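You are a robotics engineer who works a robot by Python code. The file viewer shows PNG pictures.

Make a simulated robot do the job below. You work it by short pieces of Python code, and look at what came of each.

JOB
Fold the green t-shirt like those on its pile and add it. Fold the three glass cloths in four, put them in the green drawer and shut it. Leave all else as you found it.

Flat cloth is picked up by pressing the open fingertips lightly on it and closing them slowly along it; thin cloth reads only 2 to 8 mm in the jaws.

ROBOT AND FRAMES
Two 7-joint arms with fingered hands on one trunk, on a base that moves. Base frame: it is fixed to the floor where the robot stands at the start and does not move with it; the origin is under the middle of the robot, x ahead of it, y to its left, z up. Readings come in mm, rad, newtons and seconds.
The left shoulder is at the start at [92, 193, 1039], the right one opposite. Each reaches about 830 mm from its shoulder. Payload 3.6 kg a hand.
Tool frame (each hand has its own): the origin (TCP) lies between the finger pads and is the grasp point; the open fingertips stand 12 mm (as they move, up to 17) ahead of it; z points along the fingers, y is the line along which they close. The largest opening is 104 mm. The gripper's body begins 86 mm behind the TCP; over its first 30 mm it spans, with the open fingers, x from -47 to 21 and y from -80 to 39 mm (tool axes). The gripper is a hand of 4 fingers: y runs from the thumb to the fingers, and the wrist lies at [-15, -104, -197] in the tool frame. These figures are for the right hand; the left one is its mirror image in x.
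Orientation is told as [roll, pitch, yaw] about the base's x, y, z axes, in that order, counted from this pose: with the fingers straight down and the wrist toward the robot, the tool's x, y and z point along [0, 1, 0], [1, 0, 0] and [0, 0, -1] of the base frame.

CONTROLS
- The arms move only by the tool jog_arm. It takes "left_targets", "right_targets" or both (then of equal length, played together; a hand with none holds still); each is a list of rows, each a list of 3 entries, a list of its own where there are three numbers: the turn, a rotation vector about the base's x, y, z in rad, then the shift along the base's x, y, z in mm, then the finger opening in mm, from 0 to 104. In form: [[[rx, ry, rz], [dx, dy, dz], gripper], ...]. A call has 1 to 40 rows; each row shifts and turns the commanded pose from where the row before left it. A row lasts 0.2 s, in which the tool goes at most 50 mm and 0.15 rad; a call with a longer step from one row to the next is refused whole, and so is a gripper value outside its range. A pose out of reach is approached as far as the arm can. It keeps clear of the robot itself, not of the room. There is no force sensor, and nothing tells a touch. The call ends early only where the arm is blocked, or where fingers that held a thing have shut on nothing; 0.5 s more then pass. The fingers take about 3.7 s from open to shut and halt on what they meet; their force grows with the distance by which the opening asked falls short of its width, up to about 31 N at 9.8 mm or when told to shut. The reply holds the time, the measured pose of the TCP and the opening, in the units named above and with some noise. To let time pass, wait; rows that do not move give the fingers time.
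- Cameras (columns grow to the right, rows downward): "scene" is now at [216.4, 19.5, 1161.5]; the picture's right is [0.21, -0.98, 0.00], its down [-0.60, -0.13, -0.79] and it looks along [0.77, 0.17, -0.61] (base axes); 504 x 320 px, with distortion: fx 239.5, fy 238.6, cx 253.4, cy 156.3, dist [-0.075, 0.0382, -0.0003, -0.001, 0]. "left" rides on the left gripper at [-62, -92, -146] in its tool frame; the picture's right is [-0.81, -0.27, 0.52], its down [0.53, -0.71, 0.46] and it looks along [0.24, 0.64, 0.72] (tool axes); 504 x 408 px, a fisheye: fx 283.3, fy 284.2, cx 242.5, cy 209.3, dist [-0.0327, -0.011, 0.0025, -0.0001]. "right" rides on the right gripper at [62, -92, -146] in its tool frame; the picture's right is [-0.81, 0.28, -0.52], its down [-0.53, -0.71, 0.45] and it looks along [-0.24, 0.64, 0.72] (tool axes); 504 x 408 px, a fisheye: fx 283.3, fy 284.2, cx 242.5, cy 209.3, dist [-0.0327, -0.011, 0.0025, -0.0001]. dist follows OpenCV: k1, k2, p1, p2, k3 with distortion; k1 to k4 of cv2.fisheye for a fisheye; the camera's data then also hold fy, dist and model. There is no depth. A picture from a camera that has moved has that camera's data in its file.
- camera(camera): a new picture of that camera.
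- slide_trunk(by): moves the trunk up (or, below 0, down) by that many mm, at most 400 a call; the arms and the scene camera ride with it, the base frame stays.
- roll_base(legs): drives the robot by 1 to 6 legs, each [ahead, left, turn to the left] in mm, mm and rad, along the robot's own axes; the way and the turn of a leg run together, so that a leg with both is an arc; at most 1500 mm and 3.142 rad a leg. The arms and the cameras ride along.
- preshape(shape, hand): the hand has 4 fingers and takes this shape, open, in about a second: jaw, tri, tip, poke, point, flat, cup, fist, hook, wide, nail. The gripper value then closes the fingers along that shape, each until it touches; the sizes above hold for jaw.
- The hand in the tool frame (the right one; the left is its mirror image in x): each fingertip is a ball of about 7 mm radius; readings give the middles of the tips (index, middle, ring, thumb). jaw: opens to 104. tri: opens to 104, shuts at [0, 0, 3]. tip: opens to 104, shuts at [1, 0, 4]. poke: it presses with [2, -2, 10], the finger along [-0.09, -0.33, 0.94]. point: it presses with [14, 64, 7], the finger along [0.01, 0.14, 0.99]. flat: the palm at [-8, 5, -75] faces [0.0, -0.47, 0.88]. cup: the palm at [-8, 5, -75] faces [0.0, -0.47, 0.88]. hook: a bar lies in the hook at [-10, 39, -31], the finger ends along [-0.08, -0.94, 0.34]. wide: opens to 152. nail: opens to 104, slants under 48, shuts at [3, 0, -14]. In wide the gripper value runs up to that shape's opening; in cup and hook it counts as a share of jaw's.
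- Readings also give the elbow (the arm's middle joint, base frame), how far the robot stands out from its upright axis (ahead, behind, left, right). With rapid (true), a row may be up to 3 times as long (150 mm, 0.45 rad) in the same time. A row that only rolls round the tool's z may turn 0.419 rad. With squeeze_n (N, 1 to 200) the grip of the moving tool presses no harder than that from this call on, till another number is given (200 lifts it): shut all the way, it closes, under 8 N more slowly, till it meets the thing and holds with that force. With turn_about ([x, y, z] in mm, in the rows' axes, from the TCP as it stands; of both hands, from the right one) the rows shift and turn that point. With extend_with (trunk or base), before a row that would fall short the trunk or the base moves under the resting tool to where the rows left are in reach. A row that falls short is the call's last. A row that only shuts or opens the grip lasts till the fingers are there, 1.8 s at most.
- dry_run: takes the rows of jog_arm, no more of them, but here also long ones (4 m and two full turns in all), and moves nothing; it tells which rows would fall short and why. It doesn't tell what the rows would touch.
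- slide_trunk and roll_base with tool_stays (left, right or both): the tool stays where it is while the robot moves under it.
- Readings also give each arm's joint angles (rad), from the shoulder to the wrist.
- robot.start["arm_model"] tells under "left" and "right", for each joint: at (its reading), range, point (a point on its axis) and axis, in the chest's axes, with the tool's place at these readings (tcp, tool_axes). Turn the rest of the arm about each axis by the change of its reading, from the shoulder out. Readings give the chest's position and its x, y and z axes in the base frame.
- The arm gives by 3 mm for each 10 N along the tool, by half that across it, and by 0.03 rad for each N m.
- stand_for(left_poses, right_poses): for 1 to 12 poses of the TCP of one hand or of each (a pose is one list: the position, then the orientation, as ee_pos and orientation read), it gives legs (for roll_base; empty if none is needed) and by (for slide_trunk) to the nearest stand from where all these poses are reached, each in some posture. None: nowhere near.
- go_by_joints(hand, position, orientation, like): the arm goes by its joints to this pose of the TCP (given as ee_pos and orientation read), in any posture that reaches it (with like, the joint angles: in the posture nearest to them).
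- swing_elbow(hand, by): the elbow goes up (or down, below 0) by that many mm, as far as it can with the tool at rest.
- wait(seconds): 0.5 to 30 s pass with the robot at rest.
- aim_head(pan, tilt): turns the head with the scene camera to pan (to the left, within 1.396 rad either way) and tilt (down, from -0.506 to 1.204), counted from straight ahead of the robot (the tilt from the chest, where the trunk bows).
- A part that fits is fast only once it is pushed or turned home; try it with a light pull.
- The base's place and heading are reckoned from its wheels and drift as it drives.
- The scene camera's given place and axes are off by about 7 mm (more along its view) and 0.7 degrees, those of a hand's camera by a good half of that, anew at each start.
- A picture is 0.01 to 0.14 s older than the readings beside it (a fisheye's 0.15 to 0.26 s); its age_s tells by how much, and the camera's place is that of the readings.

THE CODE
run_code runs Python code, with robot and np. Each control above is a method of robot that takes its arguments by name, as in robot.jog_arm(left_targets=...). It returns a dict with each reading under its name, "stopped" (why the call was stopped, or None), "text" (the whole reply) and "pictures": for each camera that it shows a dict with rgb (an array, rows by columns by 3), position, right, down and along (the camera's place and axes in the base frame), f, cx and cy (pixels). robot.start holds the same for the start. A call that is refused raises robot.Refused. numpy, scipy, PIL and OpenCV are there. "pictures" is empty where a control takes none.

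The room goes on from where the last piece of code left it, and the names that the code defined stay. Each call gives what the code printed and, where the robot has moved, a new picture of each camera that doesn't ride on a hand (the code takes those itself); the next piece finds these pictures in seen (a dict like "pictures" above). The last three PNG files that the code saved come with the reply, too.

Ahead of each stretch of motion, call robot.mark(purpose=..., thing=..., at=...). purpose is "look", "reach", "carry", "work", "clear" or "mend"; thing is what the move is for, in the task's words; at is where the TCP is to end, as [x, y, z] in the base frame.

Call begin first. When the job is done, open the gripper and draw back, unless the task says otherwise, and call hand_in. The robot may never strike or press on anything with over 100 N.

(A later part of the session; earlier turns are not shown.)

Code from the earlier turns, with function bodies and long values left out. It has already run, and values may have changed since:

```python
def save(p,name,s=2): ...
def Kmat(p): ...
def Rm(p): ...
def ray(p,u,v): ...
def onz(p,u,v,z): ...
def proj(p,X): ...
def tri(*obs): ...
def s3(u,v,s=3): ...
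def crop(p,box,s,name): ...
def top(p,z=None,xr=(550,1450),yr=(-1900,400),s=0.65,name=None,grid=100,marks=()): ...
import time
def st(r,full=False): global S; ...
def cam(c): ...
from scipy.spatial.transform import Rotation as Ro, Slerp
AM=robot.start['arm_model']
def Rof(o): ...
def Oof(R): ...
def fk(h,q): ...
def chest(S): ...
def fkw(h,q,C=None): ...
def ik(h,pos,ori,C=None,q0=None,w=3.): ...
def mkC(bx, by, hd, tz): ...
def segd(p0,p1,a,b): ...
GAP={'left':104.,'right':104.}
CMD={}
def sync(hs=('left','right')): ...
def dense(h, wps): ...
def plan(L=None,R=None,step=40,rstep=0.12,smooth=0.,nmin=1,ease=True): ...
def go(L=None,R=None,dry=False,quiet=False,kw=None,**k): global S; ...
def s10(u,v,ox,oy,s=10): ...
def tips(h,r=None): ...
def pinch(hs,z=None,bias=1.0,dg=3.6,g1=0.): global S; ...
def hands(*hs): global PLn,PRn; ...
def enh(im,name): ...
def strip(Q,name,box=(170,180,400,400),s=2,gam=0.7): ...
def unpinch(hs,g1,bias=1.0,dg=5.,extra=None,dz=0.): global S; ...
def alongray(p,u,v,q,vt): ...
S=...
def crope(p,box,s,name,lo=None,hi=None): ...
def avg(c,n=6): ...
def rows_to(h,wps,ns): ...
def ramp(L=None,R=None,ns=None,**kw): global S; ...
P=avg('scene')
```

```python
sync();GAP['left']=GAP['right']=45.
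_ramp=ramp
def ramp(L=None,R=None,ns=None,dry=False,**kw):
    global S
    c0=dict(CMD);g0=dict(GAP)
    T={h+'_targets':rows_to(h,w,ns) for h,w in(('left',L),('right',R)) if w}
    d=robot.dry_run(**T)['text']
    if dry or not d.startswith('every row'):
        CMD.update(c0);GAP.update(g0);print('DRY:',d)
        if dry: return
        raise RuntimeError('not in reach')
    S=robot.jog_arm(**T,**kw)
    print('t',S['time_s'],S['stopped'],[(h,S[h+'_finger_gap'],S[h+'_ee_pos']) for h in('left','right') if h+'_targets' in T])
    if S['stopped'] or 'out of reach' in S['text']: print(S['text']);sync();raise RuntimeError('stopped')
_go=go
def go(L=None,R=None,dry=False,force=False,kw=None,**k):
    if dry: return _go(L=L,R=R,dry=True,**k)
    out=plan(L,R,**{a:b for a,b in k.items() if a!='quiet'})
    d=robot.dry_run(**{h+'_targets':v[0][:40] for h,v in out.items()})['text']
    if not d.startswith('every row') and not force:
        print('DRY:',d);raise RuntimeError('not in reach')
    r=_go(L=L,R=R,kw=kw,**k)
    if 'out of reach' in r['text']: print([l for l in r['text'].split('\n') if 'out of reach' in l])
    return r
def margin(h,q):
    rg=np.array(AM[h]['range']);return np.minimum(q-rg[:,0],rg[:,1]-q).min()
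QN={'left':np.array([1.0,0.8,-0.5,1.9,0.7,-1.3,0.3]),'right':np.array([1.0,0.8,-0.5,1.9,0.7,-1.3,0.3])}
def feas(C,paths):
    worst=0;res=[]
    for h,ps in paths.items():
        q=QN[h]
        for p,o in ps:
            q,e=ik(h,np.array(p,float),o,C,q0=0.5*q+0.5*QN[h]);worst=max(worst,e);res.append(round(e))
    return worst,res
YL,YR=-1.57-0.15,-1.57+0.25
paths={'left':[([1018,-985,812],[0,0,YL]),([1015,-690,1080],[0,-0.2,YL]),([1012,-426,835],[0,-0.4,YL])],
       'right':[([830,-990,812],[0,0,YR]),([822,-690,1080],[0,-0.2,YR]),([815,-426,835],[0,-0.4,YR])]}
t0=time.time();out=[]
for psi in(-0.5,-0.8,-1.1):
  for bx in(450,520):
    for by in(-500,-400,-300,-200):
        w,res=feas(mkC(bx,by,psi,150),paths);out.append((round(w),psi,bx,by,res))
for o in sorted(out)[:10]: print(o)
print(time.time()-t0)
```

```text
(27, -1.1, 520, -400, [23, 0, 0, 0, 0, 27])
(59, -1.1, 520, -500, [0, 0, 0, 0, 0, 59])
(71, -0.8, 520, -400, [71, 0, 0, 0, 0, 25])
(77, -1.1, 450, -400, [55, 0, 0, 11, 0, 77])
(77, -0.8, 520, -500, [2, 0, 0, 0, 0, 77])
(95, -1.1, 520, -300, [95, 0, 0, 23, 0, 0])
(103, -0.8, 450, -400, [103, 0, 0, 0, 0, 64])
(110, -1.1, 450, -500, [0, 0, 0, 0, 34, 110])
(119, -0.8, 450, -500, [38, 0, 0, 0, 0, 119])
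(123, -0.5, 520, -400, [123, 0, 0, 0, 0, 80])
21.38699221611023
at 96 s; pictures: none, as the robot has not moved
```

```python
def base(): return np.array(S['robot x, y, heading'],float)
def emul(B,L=None,R=None):
    """dry-run world poses as if the base stood at B (same trunk height)"""
    b=base();a=b[2]-B[2];Rz=Ro.from_euler('z',a).as_matrix();T={}
    for h,W in(('left',L),('right',R)):
        if not W: continue
        p,Rr=CMD[h];rows=[]
        for pos,o in W:
            p2=Rz@(np.array(pos,float)-[B[0],B[1],0])+[b[0],b[1],0];R2=Rz@(np.array(o) if np.ndim(o)==2 else Rof(o))
            rows.append([Ro.from_matrix(R2@Rr.T).as_rotvec().tolist(),(p2-p).tolist(),GAP[h]]);p,Rr=p2,R2
        T[h+'_targets']=rows
    t=robot.dry_run(**T)['text'];return ' | '.join(l for l in t.split('\n') if 'fingertips' not in l)
def tob(B,p):
    return Ro.from_euler('z',B[2]).as_matrix()@np.array(p,float)+[B[0],B[1],0]
for B in([490,-600,-0.85],[470,-620,-0.75],[490,-560,-1.0]):
    pre=[(tob(B,[560,200,930]),[0,-0.2,B[2]])],[(tob(B,[560,-200,930]),[0,-0.2,B[2]])]
    print(B,emul(B,L=pre[0]+[([1018,-985,860],[0,0,YL]),([1018,-985,812],[0,0,YL]),([1016,-930,960],[0,-0.1,YL]),([1015,-820,1050],[0,-0.2,YL])],R=pre[1]+[([830,-990,860],[0,0,YR]),([830,-990,812],[0,0,YR]),([826,-930,960],[0,-0.1,YR]),([822,-820,1050],[0,-0.2,YR])]))
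    B2=[B[0]-15,B[1]+300,B[2]]
    pre=[(tob(B2,[560,200,930]),[0,-0.2,B[2]])],[(tob(B2,[560,-200,930]),[0,-0.2,B[2]])]
    print('   ',B2,emul(B2,L=pre[0]+[([1015,-560,1050],[0,-0.2,YL]),([1012,-460,950],[0,-0.3,YL]),([1012,-426,835],[0,-0.4,YL]),([1012,-650,830],[0,0,YL])],R=pre[1]+[([820,-560,1050],[0,-0.2,YR]),([817,-460,950],[0,-0.3,YR]),([815,-426,835],[0,-0.4,YR]),([815,-650,830],[0,0,YR])]))
```

```text
[490, -600, -0.85] every row is in reach
    [475, -300, -0.85] right hand would fall short: row 3, 4, 5 (row 3: the arm would meet the robot's body; short by 46.0 mm and 0.035 rad; another posture of the arm reaches the last pose; with extend_with the robot looks for a place from which the rows are in reach)
[470, -620, -0.75] every row is in reach
    [455, -320, -0.75] right hand would fall short: row 3, 4, 5 (row 3: the arm would meet the robot's body; short by 43.0 mm and 0.035 rad; another posture of the arm reaches the last pose; with extend_with the robot looks for a place from which the rows are in reach)
[490, -560, -1.0] every row is in reach
    [475, -260, -1.0] right hand would fall short: row 3, 4, 5 (row 3: the arm would meet the robot's body; short by 50.0 mm and 0.035 rad; another posture of the arm reaches the last pose; with extend_with the robot looks for a place from which the rows are in reach)
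at 96 s; pictures: scene
```

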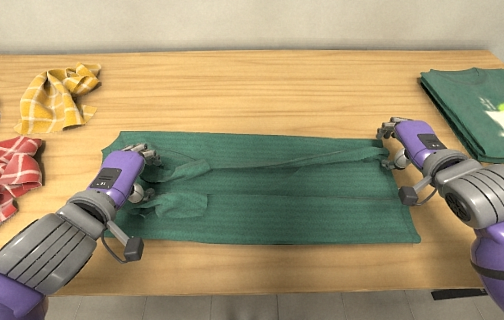

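```python
for B2 in([430,-220,-0.85],[450,-200,-0.85],[420,-260,-0.85],[450,-230,-0.9]):
    pre=[(tob(B2,[560,200,1000]),[0,-0.2,B2[2]-0.5])],[(tob(B2,[560,-100,1000]),[0,-0.2,B2[2]])]
    print('   ',B2,emul(B2,L=pre[0]+[([1015,-520,1020],[0,-0.2,YL]),([1012,-460,950],[0,-0.3,YL]),([1012,-426,835],[0,-0.3,YL]),([1012,-650,825],[0,0,YL])],R=pre[1]+[([820,-520,1020],[0,-0.2,YR]),([817,-460,950],[0,-0.3,YR]),([815,-426,835],[0,-0.3,YR]),([815,-650,825],[0,0,YR])]))
```

```text
[430, -220, -0.85] every row is in reach
    [450, -200, -0.85] every row is in reach
    [420, -260, -0.85] right hand would fall short: row 3, 4 (row 3: the arm would meet the robot's body; short by 23.0 mm and 0.017 rad; another posture of the arm reaches the last pose; with extend_with the robot looks for a place from which the rows are in reach)
    [450, -230, -0.9] right hand would fall short: row 4 (row 4: the arm would meet the robot's body; short by 79.0 mm and 0.0 rad; another posture of the arm reaches the last pose; with extend_with the robot looks for a place from which the rows are in reach)
at 96 s; pictures: scene
```

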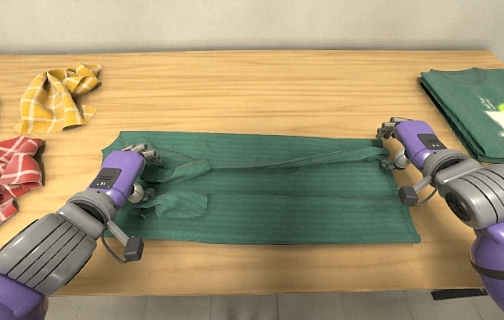

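```python
def leg_to(B,b=None):
    b=base() if b is None else np.array(b,float);th=B[2]-b[2]
    d=Ro.from_euler('z',-b[2]).as_matrix()[:2,:2]@(np.array(B[:2],float)-b[:2])
    V=np.eye(2) if abs(th)<1e-6 else np.array([[np.sin(th),-(1-np.cos(th))],[1-np.cos(th),np.sin(th)]])/th
    v=np.linalg.solve(V,d);return [float(v[0]),float(v[1]),float(th)]
def drive(*Bs,**kw):
    global S
    legs=[];b=base()
    for B in Bs: legs.append(leg_to(B,b));b=np.array(B,float)
    r=robot.roll_base(legs=legs,**kw);S=r;sync()
    print('t',r['time_s'],'stopped',r['stopped'],'base',r['robot x, y, heading'],r['left_ee_pos'],r['right_ee_pos'],'gaps',r['left_finger_gap'],r['right_finger_gap'])
    if r['stopped']: print(r['text'])
    return r
robot.mark(purpose='reach',thing='green t-shirt, hem corners',at=[832,-988,815])
go(L=[([930,-495,900],[0,-0.3,-0.2],60),([1020,-470,930],[0,-0.1,-0.6],60)],R=[([985,-985,900],[0,-0.3,0.0],60),([1000,-900,930],[0,-0.1,-0.3],60)],smooth=1)
drive([475,-595,-0.85])
go(L=[([1018,-985,875],[0,0,YL],60)],R=[([832,-988,875],[0,0,YR],60)])
st(S)
P=avg('scene');top(P,name='t0.png',xr=(650,1200),yr=(-1200,-300),s=1.6,z=803);hands()
```

```text
t 97.6 rows 7 err {'left': [-0.3, -0.9, 0.7], 'right': [-0.2, 0.2, 0.0]} gaps 59.0 58.0
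t 100.3 stopped None base [472.0, -600.4, -0.828] [1022.0, -841.1, 930.6] [677.8, -1098.0, 930.1] gaps 59.0 58.0
t 102.1 rows 6 err {'left': [0.1, -0.3, 0.3], 'right': [-0.1, 0.4, 0.6]} gaps 59.0 58.0
t 102.1 stopped None
left [1018.1, -985.3, 875.3] [0.0, 0.0, -1.721] gap 59.0 q [1.522, 0.48, -0.738, 1.173, 1.194, -1.246, -0.508] elb [931.0, -625.0, 1020.0]
right [831.9, -987.6, 875.6] [0.0, -0.004, -1.323] gap 58.0 q [1.491, 0.188, -1.147, 1.744, 0.319, -1.993, 1.55] elb [537.0, -1000.0, 990.0]
base [472.0, -600.2, -0.83] out [720.0, 260.0, 400.0, 290.0] chest [512.8, -639.2, 1163.1] [0.5877, -0.6449, -0.4887] trunk [-387.0, 149.0]
at 102 s; pictures: scene, t0.png, left.png, right.png
```

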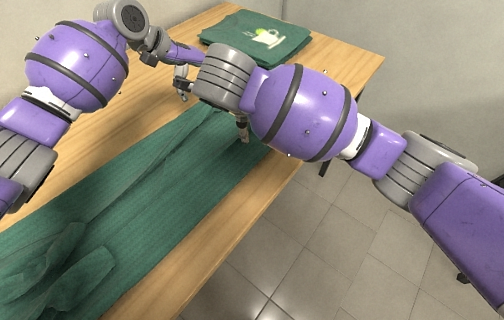

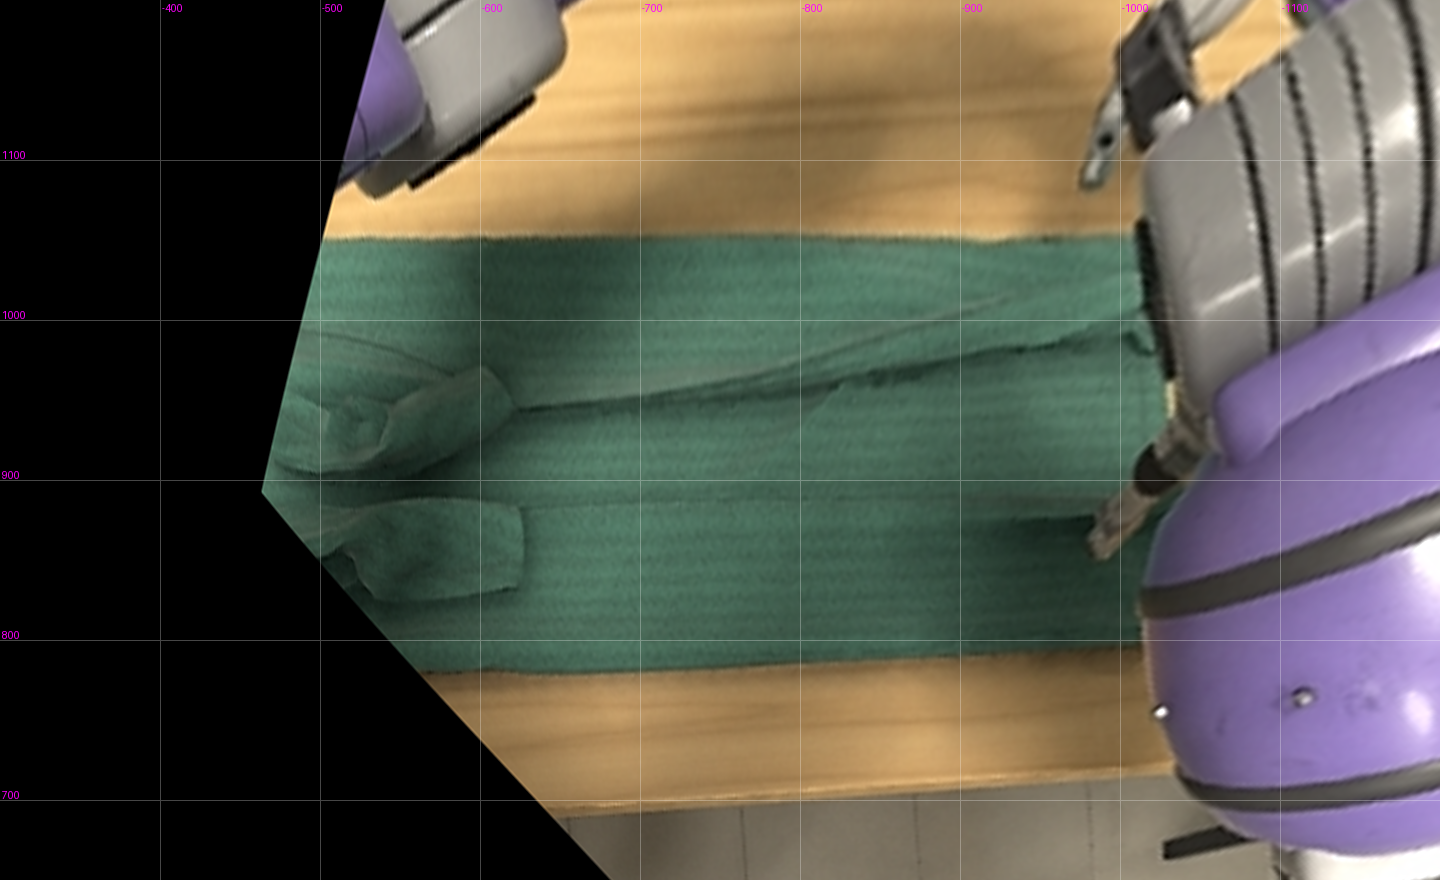

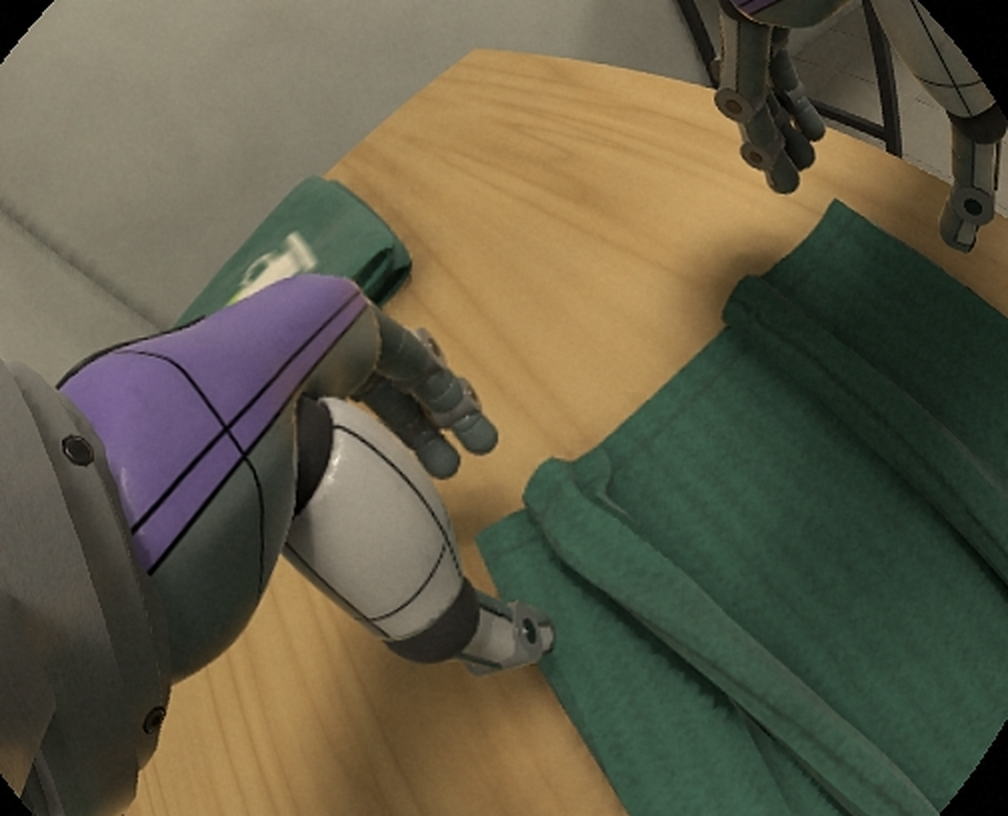

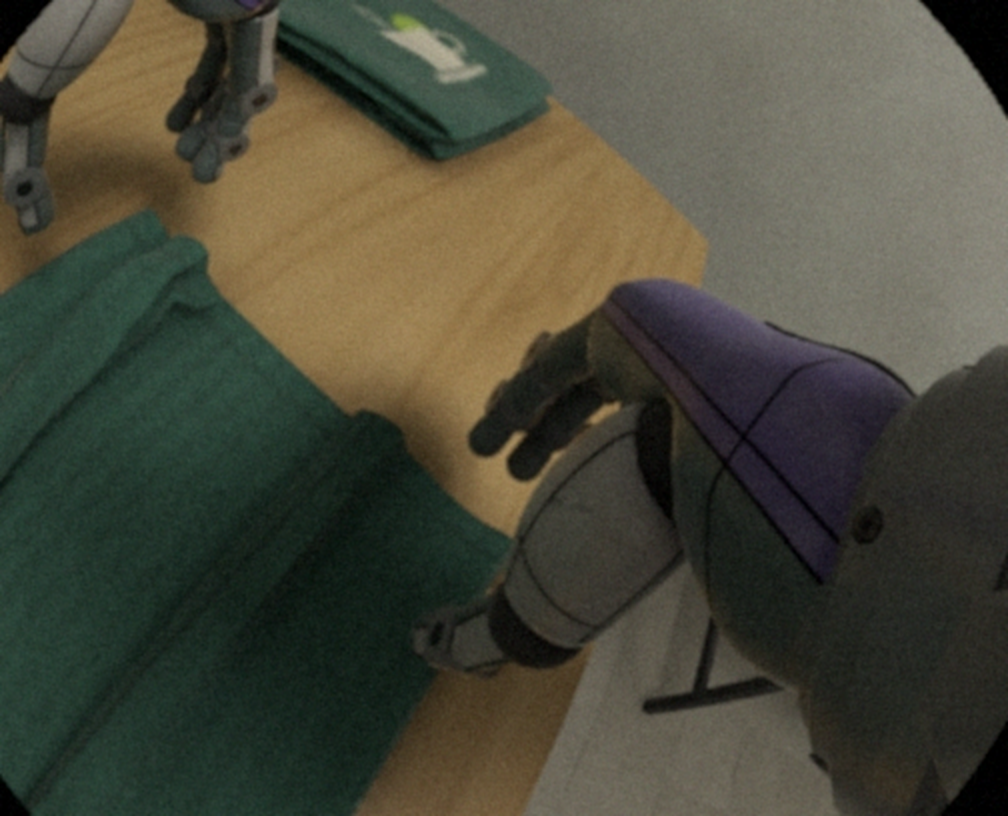

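```python
top(PLn,name='t0.png',xr=(760,1100),yr=(-1090,-880),s=3.5,grid=20,z=804,marks=np.vstack([tips('left'),tips('right')]));
print(tips('left'),tips('right'))
print(tri((PLn,*s3(555,459,2)),(PRn,*s3(197,240,2))),tri((PLn,*s3(476,539,2)),(PRn,*s3(150,210,2))))
```

```text
[[ 1006.7 -1020.4   871.1]
 [ 1023.8 -1023.    870.8]
 [ 1039.8 -1026.    875.6]
 [ 1024.1  -948.    871.3]] [[  846.  -1021.3   872. ]
 [  830.1 -1026.3   871.7]
 [  813.8 -1031.4   875.6]
 [  822.1  -950.8   872.4]]
(array([  990.9, -1006.3,   847.7]), [0.2, 0.2]) (array([ 1043.7, -1019.5,   817.9]), [0.3, 0.3])
at 102 s; pictures: t0.png
```

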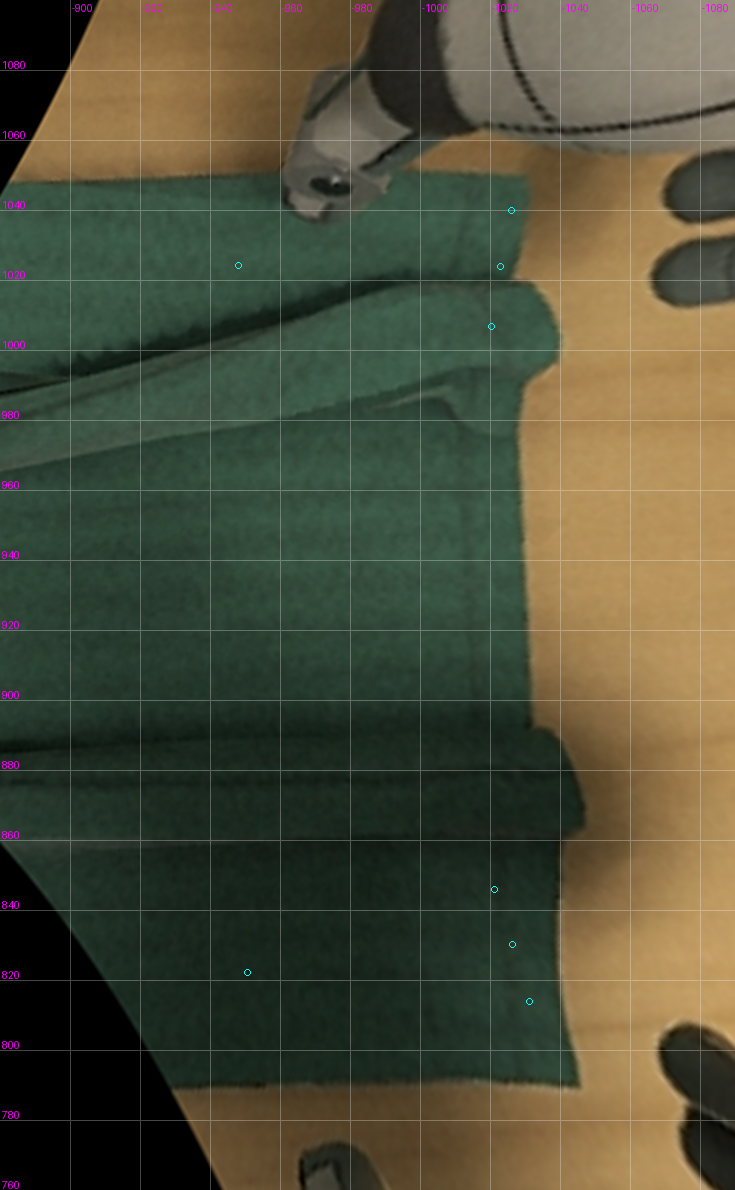

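```python
go(L=[([1016,-981,835],[0,-0.035,YL]),([1016,-981,814.5],)],R=[([832,-985,835],[0,-0.035,YR]),([832,-985,814.5],)],step=18)
print(tips('left'),tips('right'))
pinch(['left','right'],bias=-1)
print(S['left_fingertips'],S['right_fingertips'])
robot.mark(purpose='work',thing='green t-shirt, hem folded up to the collar',at=[818,-426,835])
go(L=[(CMD['left'][0]+[0,5,45],)],R=[(CMD['right'][0]+[0,5,45],)],step=15)
print(S['left_fingertips'],S['right_fingertips'])
hands()
```

```text
t 103.6 rows 5 err {'left': [0.4, -0.2, 2.3], 'right': [-0.3, 0.4, 1.7]} gaps 59.5 58.0
[[ 1004.7 -1017.6   813.9]
 [ 1022.1 -1019.    813.6]
 [ 1038.1 -1021.9   818.5]
 [ 1022.3  -944.    811.5]] [[  845.9 -1018.3   813.8]
 [  830.1 -1023.4   813.5]
 [  813.7 -1028.4   817.3]
 [  821.8  -947.9   811.9]]
t 107.9 None [('left', 13.8, [1019.7, -954.0, 817.5]), ('right', 7.5, [825.3, -958.0, 815.9])]
[[-6.1, 12.6, 4.0], [11.4, 13.8, 2.9], [27.6, 10.3, 1.7], [-1.7, -5.1, -0.2]] [[6.2, 11.4, 4.3], [-10.5, 12.2, 3.5], [-28.3, 7.5, 0.7], [0.8, -4.4, 1.6]]
t 109.6 rows 5 err {'left': [1.1, 0.3, -0.4], 'right': [0.6, -0.7, -0.3]} gaps 12.8 5.5
[[-6.1, 12.6, 4.0], [11.0, 13.3, 3.0], [27.6, 10.3, 1.7], [-1.7, -5.1, -0.2]] [[6.9, 11.5, 3.8], [-10.7, 11.2, 2.8], [-28.0, 6.7, 0.3], [2.3, -6.6, 1.5]]
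at 111 s; pictures: scene, left.png, right.png
```

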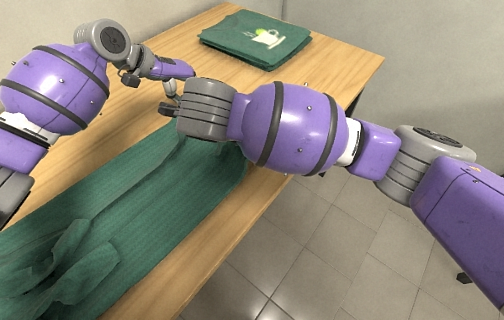

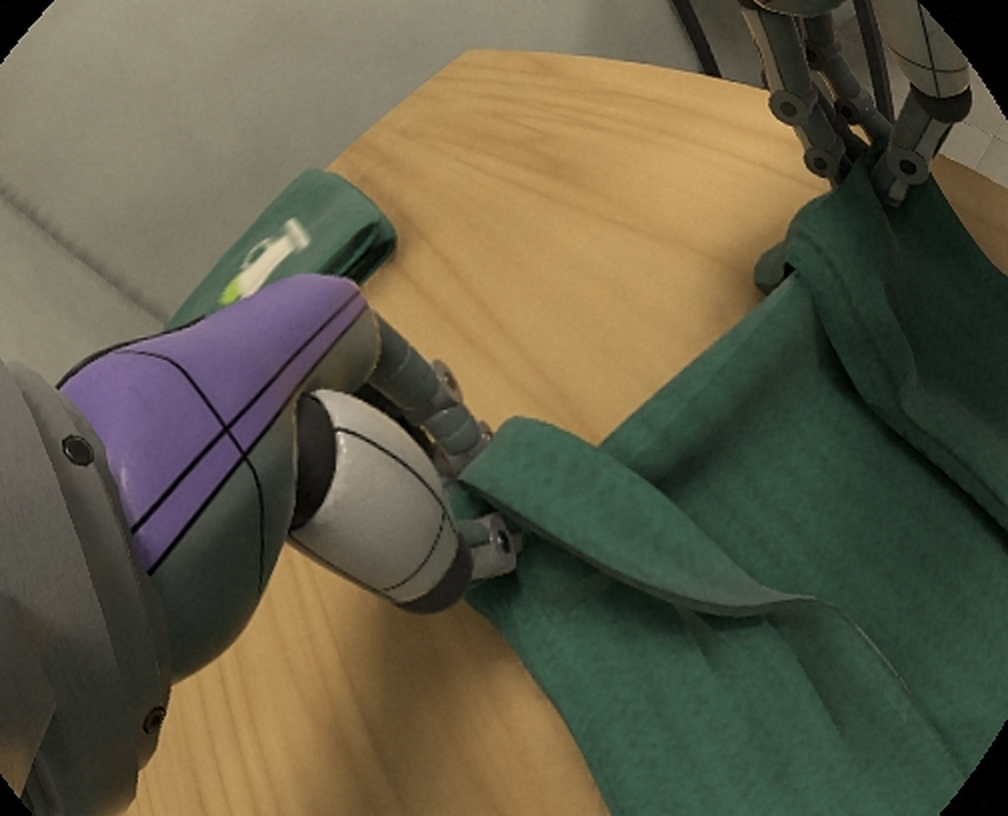

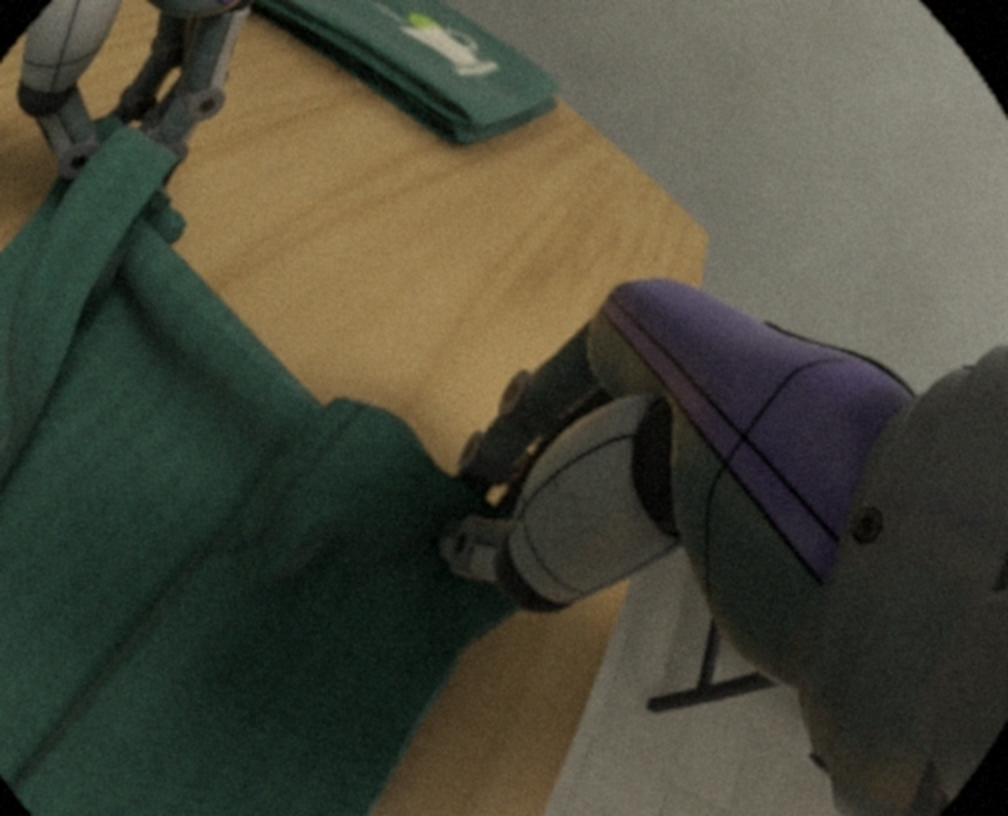

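```python
go(L=[([1020,-925,915],[0,-0.1,YL]),([1019,-880,965],[0,-0.15,YL])],R=[([824,-929,915],[0,-0.1,YR]),([823,-884,965],[0,-0.15,YR])],step=25,smooth=1)
b=base()
drive([b[0]-12,b[1]+350,b[2]])
P=avg('scene');top(P,name='t0.png',xr=(650,1200),yr=(-1100,-200),s=1.6,z=803);hands()
```

```text
t 112.6 rows 7 err {'left': [0.3, 0.3, -0.4], 'right': [0.6, -1.0, -0.6]} gaps 12.0 5.5
t 115.3 stopped None base [458.6, -255.8, -0.824] [1004.7, -528.9, 965.2] [808.9, -534.6, 965.1] gaps 12.0 5.5
at 116 s; pictures: scene, t0.png, left.png, right.png
```

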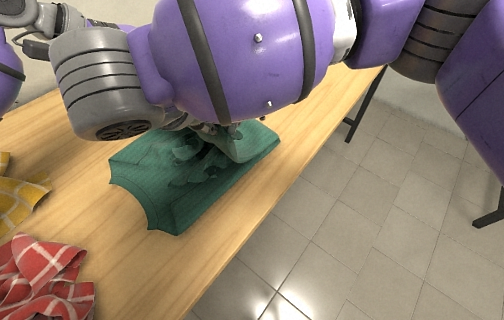

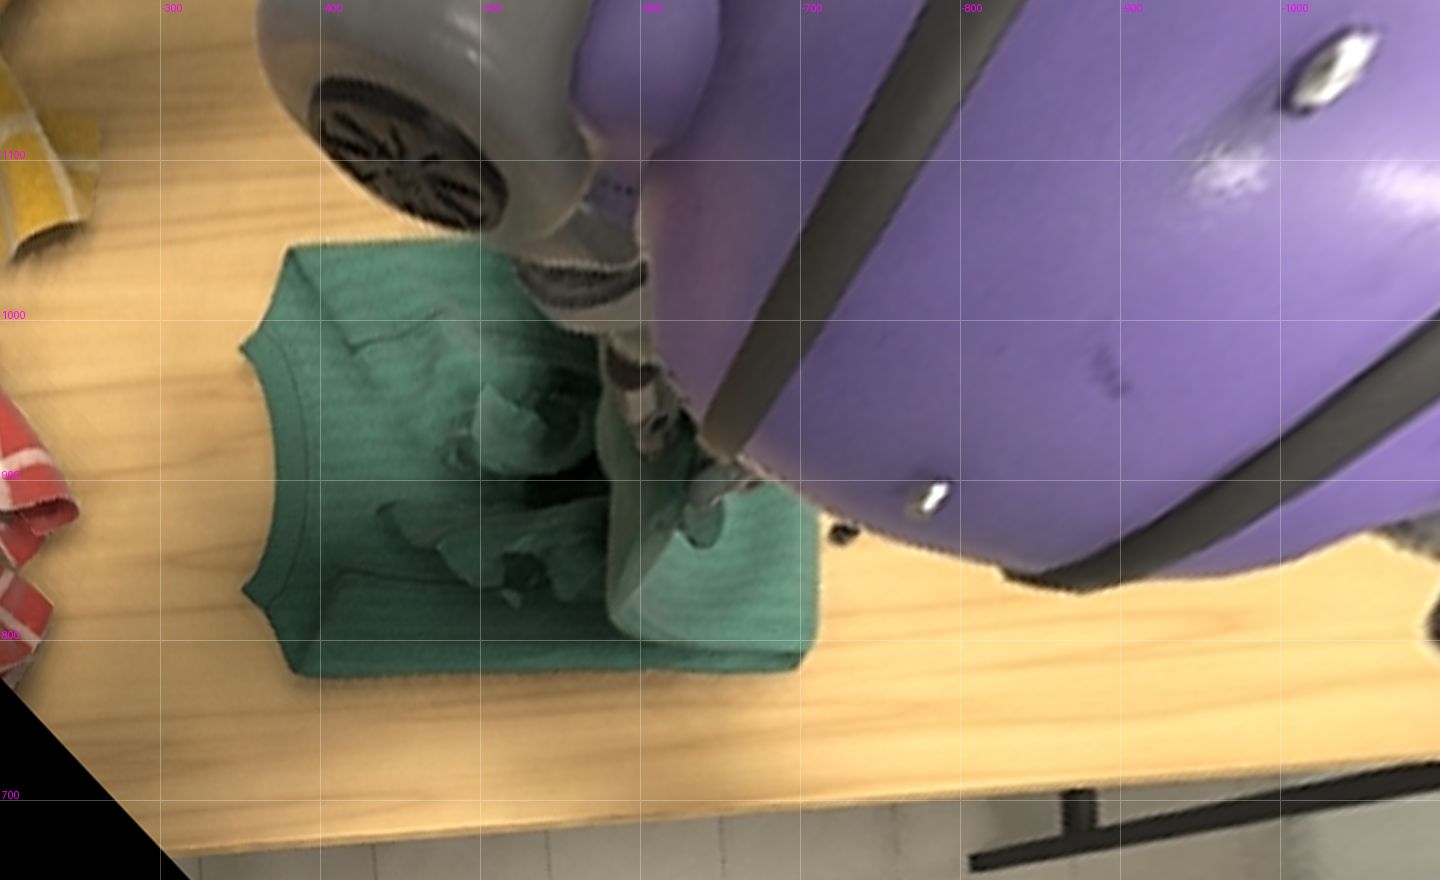

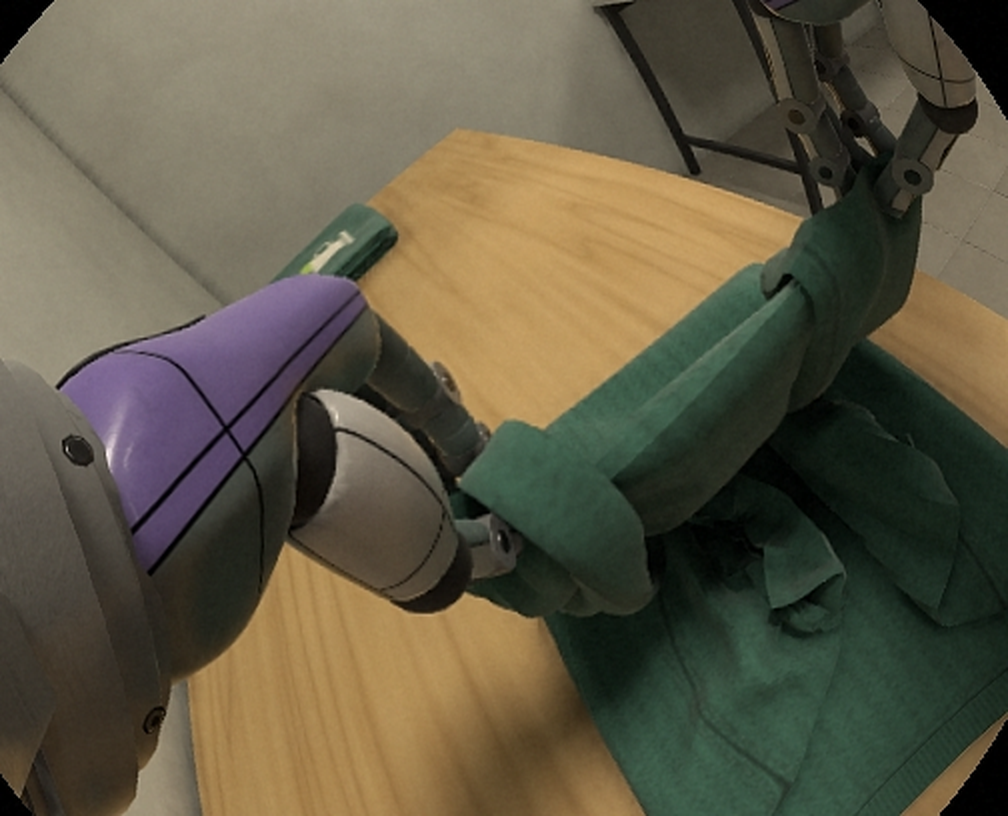

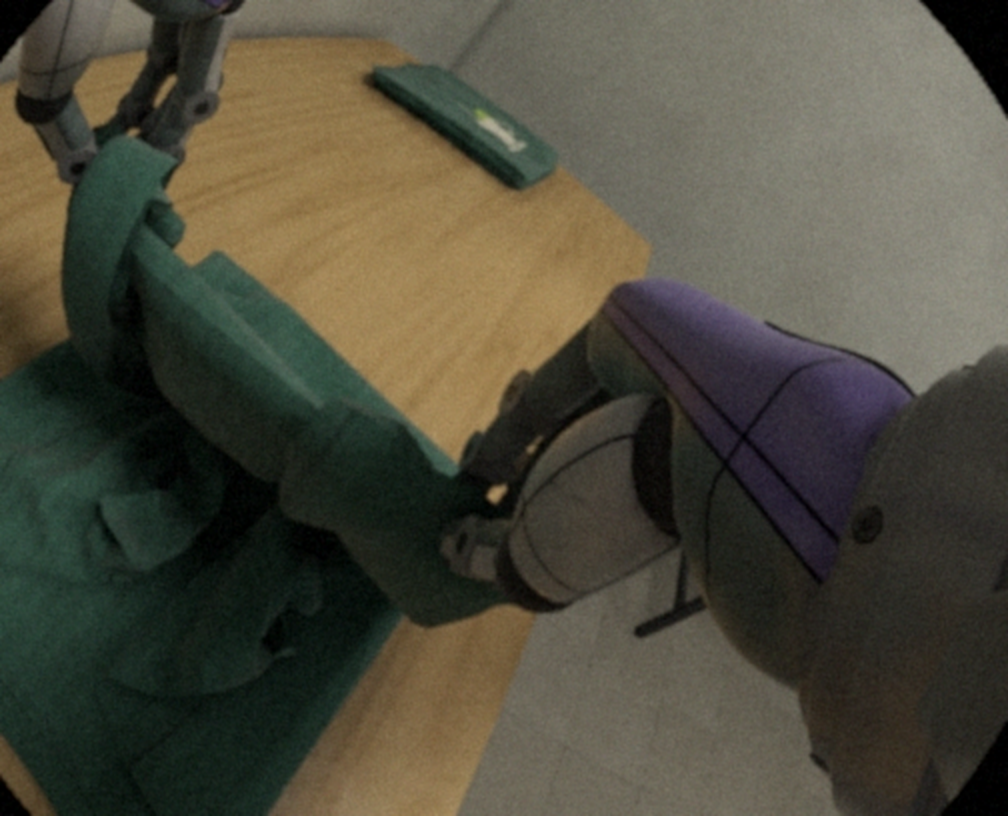

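```python
for B2 in([445,-200,-0.824],[435,-200,-0.824],[430,-190,-0.824]):
    d=np.array([B2[0]-base()[0],B2[1]-base()[1],0])
    print(B2,emul(B2,L=[(CMD['left'][0]+d,CMD['left'][1]),([1012,-465,900],[0,-0.3,YL]),([1012,-450,838],[0,-0.45,YL]),([1012,-430,890],[0,-0.3,YL]),([1012,-650,825],[0,0,YL])],R=[(CMD['right'][0]+d,CMD['right'][1]),([816,-470,900],[0,-0.3,YR]),([815,-455,838],[0,-0.45,YR]),([815,-435,890],[0,-0.3,YR]),([815,-650,825],[0,0,YR])]))
```

```text
[445, -200, -0.824] left hand would fall short: row 5 (row 5: the arm is stretched; short by 6.0 mm and 0.0 rad; the last pose is in reach with the trunk moved by -50.0 mm; with extend_with the robot looks for a place from which the rows are in reach)
[435, -200, -0.824] left hand would fall short: row 5 (row 5: the arm is stretched; short by 13.0 mm and 0.017 rad; the last pose is in reach with the trunk moved by -50.0 mm; with extend_with the robot looks for a place from which the rows are in reach)
[430, -190, -0.824] left hand would fall short: row 5 (row 5: the arm is stretched; short by 26.0 mm and 0.035 rad; the last pose is in reach with the trunk moved by -100.0 mm; with extend_with the robot looks for a place from which the rows are in reach)
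at 116 s; pictures: scene
```

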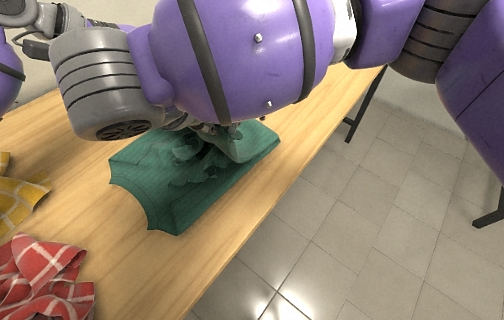

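```python
for B2 in(base(),[458,-225,-0.824],[452,-215,-0.824],[460,-200,-0.824]):
    d=np.array([B2[0]-base()[0],B2[1]-base()[1],0])
    print(B2,emul(B2,L=[(CMD['left'][0]+d,CMD['left'][1]),([1012,-465,900],[0,-0.3,YL]),([1012,-450,838],[0,-0.45,YL]),([1012,-435,890],[0,-0.3,YL]),([1012,-655,825],[0,0,YL])],R=[(CMD['right'][0]+d,CMD['right'][1]),([816,-470,900],[0,-0.3,YR]),([815,-455,838],[0,-0.45,YR]),([815,-440,890],[0,-0.3,YR]),([815,-655,825],[0,0,YR])]))
```

```text
[ 458.6   -255.8     -0.824] right hand would fall short: row 3, 4 (row 3: joint 2, 6 at its end (1 is at the shoulder); short by 22.0 mm and 0.052 rad; another posture of the arm reaches the last pose; with extend_with the robot looks for a place from which the rows are in reach)
[458, -225, -0.824] every row is in reach
[452, -215, -0.824] every row is in reach
[460, -200, -0.824] every row is in reach
at 116 s; pictures: scene
```

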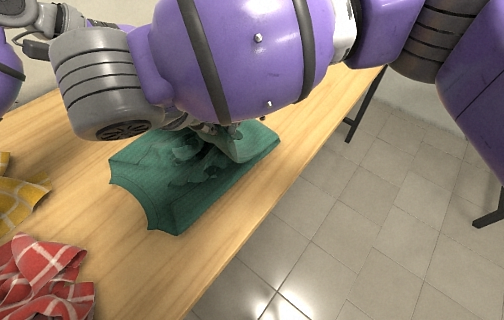

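```python
drive([457,-217,-0.824])
go(L=[([1012,-472,905],[0,-0.3,YL]),([1012,-460,850],[0,-0.45,YL])],R=[([816,-477,905],[0,-0.3,YR]),([816,-465,850],[0,-0.45,YR])],step=22,smooth=1)
P=avg('scene');top(P,name='t0.png',xr=(650,1200),yr=(-900,-200),s=1.8,z=810);hands()
```

```text
t 117.2 stopped None base [460.8, -212.7, -0.825] [1003.3, -491.4, 964.8] [807.6, -497.1, 964.8] gaps 12.0 5.5
t 119.4 rows 7 err {'left': [0.1, -0.5, -0.1], 'right': [-0.2, -0.5, 0.5]} gaps 11.8 5.5
at 119 s; pictures: scene, t0.png, left.png, right.png
```

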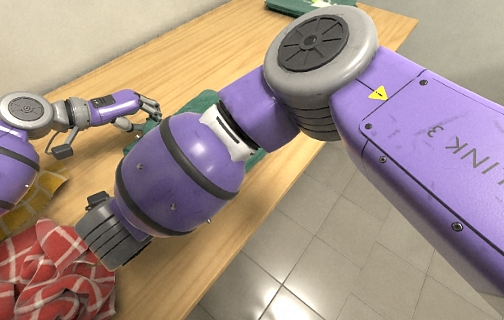

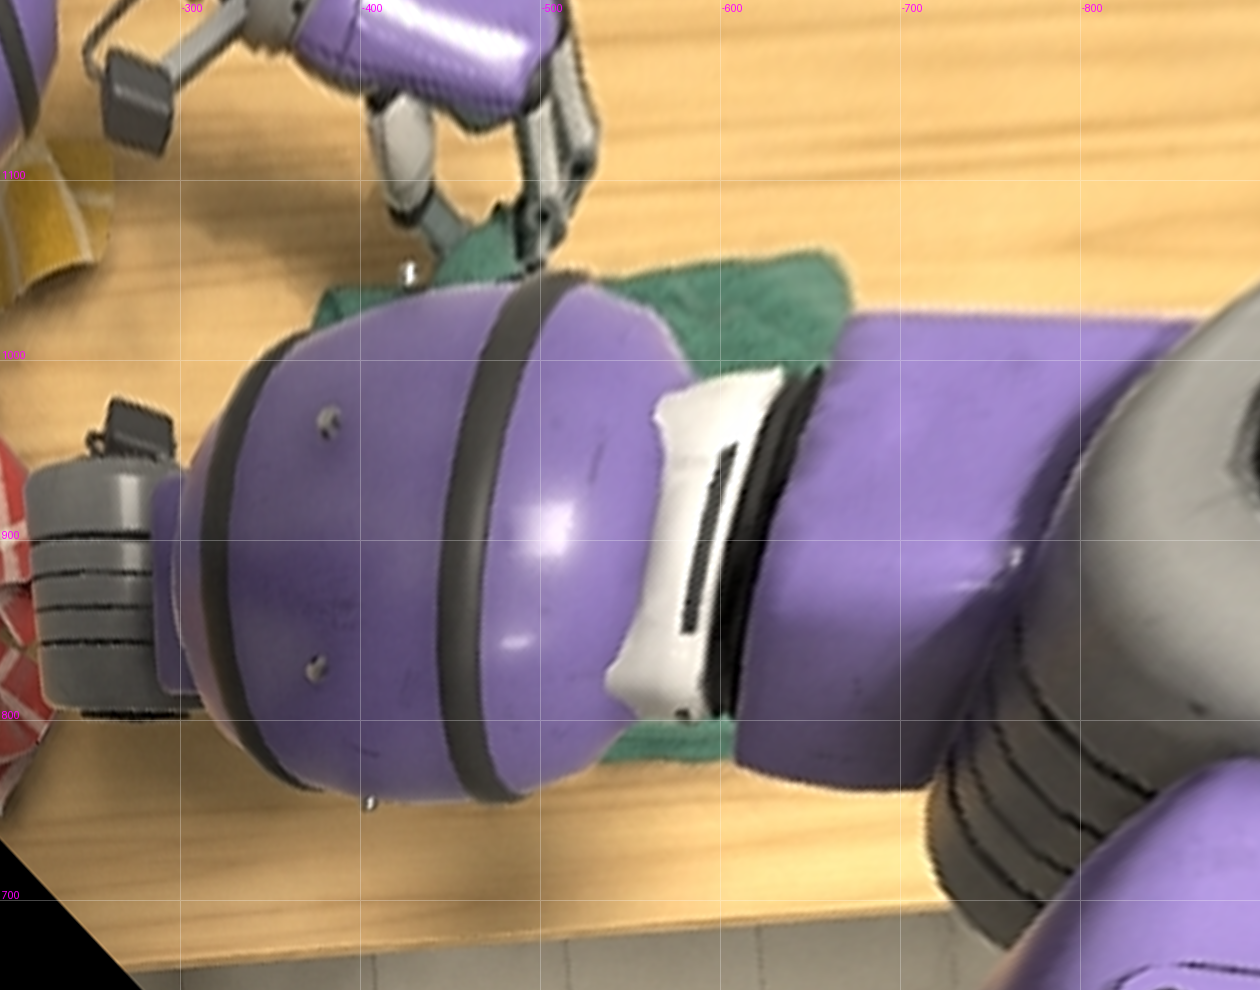

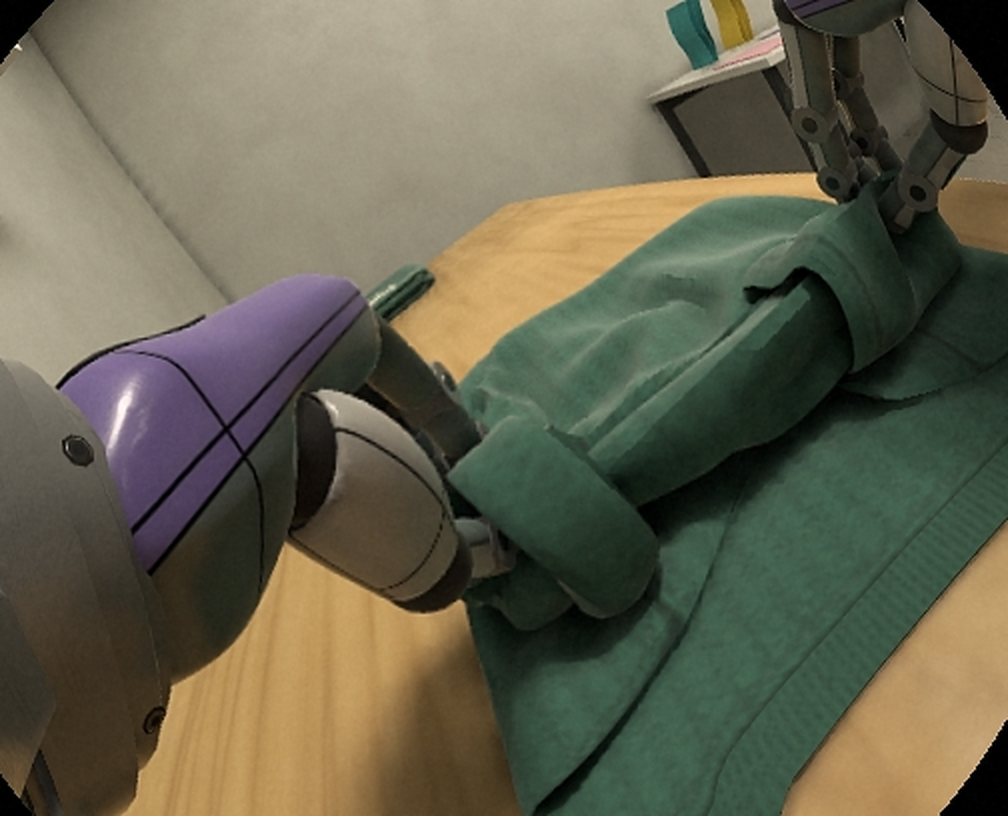

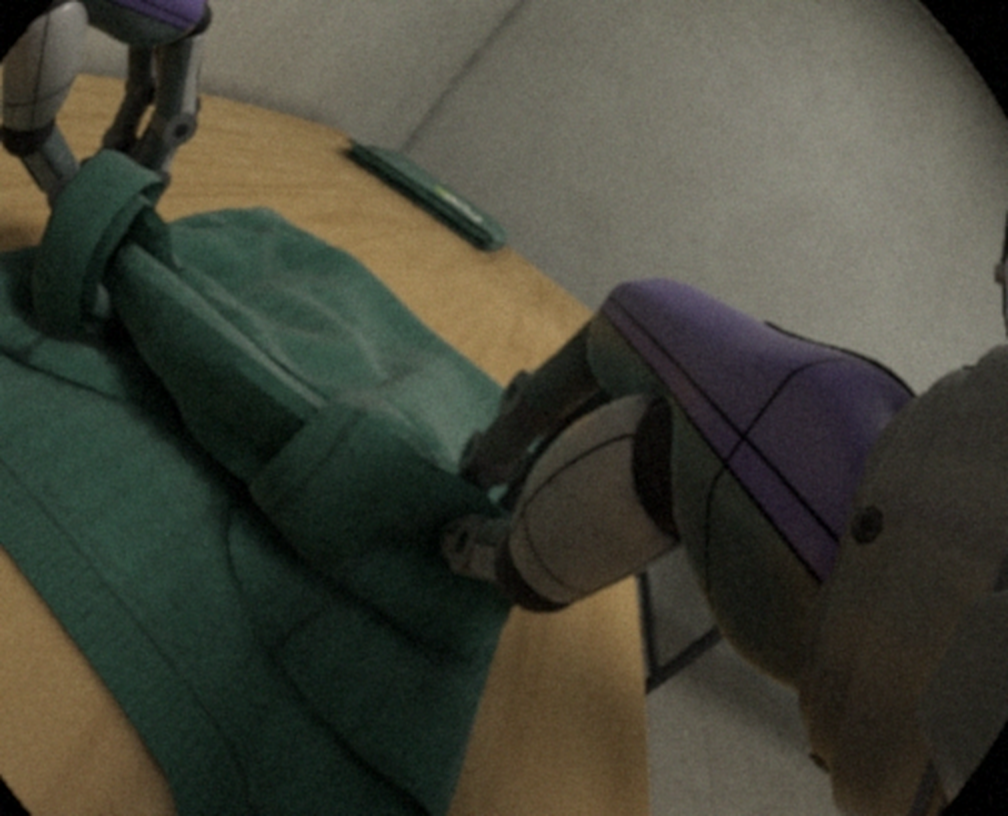

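```python
go(L=[([1012,-480,840],)],R=[([816,-484,840],)],step=12)
robot.mark(purpose='clear',thing='green t-shirt, hem',at=[816,-640,900])
ramp(L=[([1012,-472,853],None,44),([1012,-470,905],[0,-0.35,YL],56)],R=[([816,-476,853],None,44),([816,-476,905],[0,-0.35,YR],56)],ns=[6,3])
hands()
robot.mark(purpose='reach',thing='green t-shirt, fold edge',at=[816,-645,830])
go(L=[([1012,-560,915],[0,-0.2,YL],70),([1012,-630,895],[0,-0.05,YL],70)],R=[([816,-560,915],[0,-0.2,YR],70),([816,-630,895],[0,-0.05,YR],70)],smooth=1)
P=avg('scene');top(P,name='t0.png',xr=(650,1200),yr=(-900,-200),s=1.8,z=815);hands()
```

```text
t 120.5 rows 3 err {'left': [0.0, -0.3, 0.9], 'right': [0.1, -0.2, 0.5]} gaps 11.5 5.5
t 123.2 None [('left', 54.5, [1012.1, -470.7, 905.1]), ('right', 53.8, [815.6, -476.6, 905.2])]
t 124.9 rows 6 err {'left': [-0.4, 0.1, 0.0], 'right': [-0.4, -0.6, -0.2]} gaps 71.5 65.8
at 125 s; pictures: scene, t0.png, left.png, right.png
```

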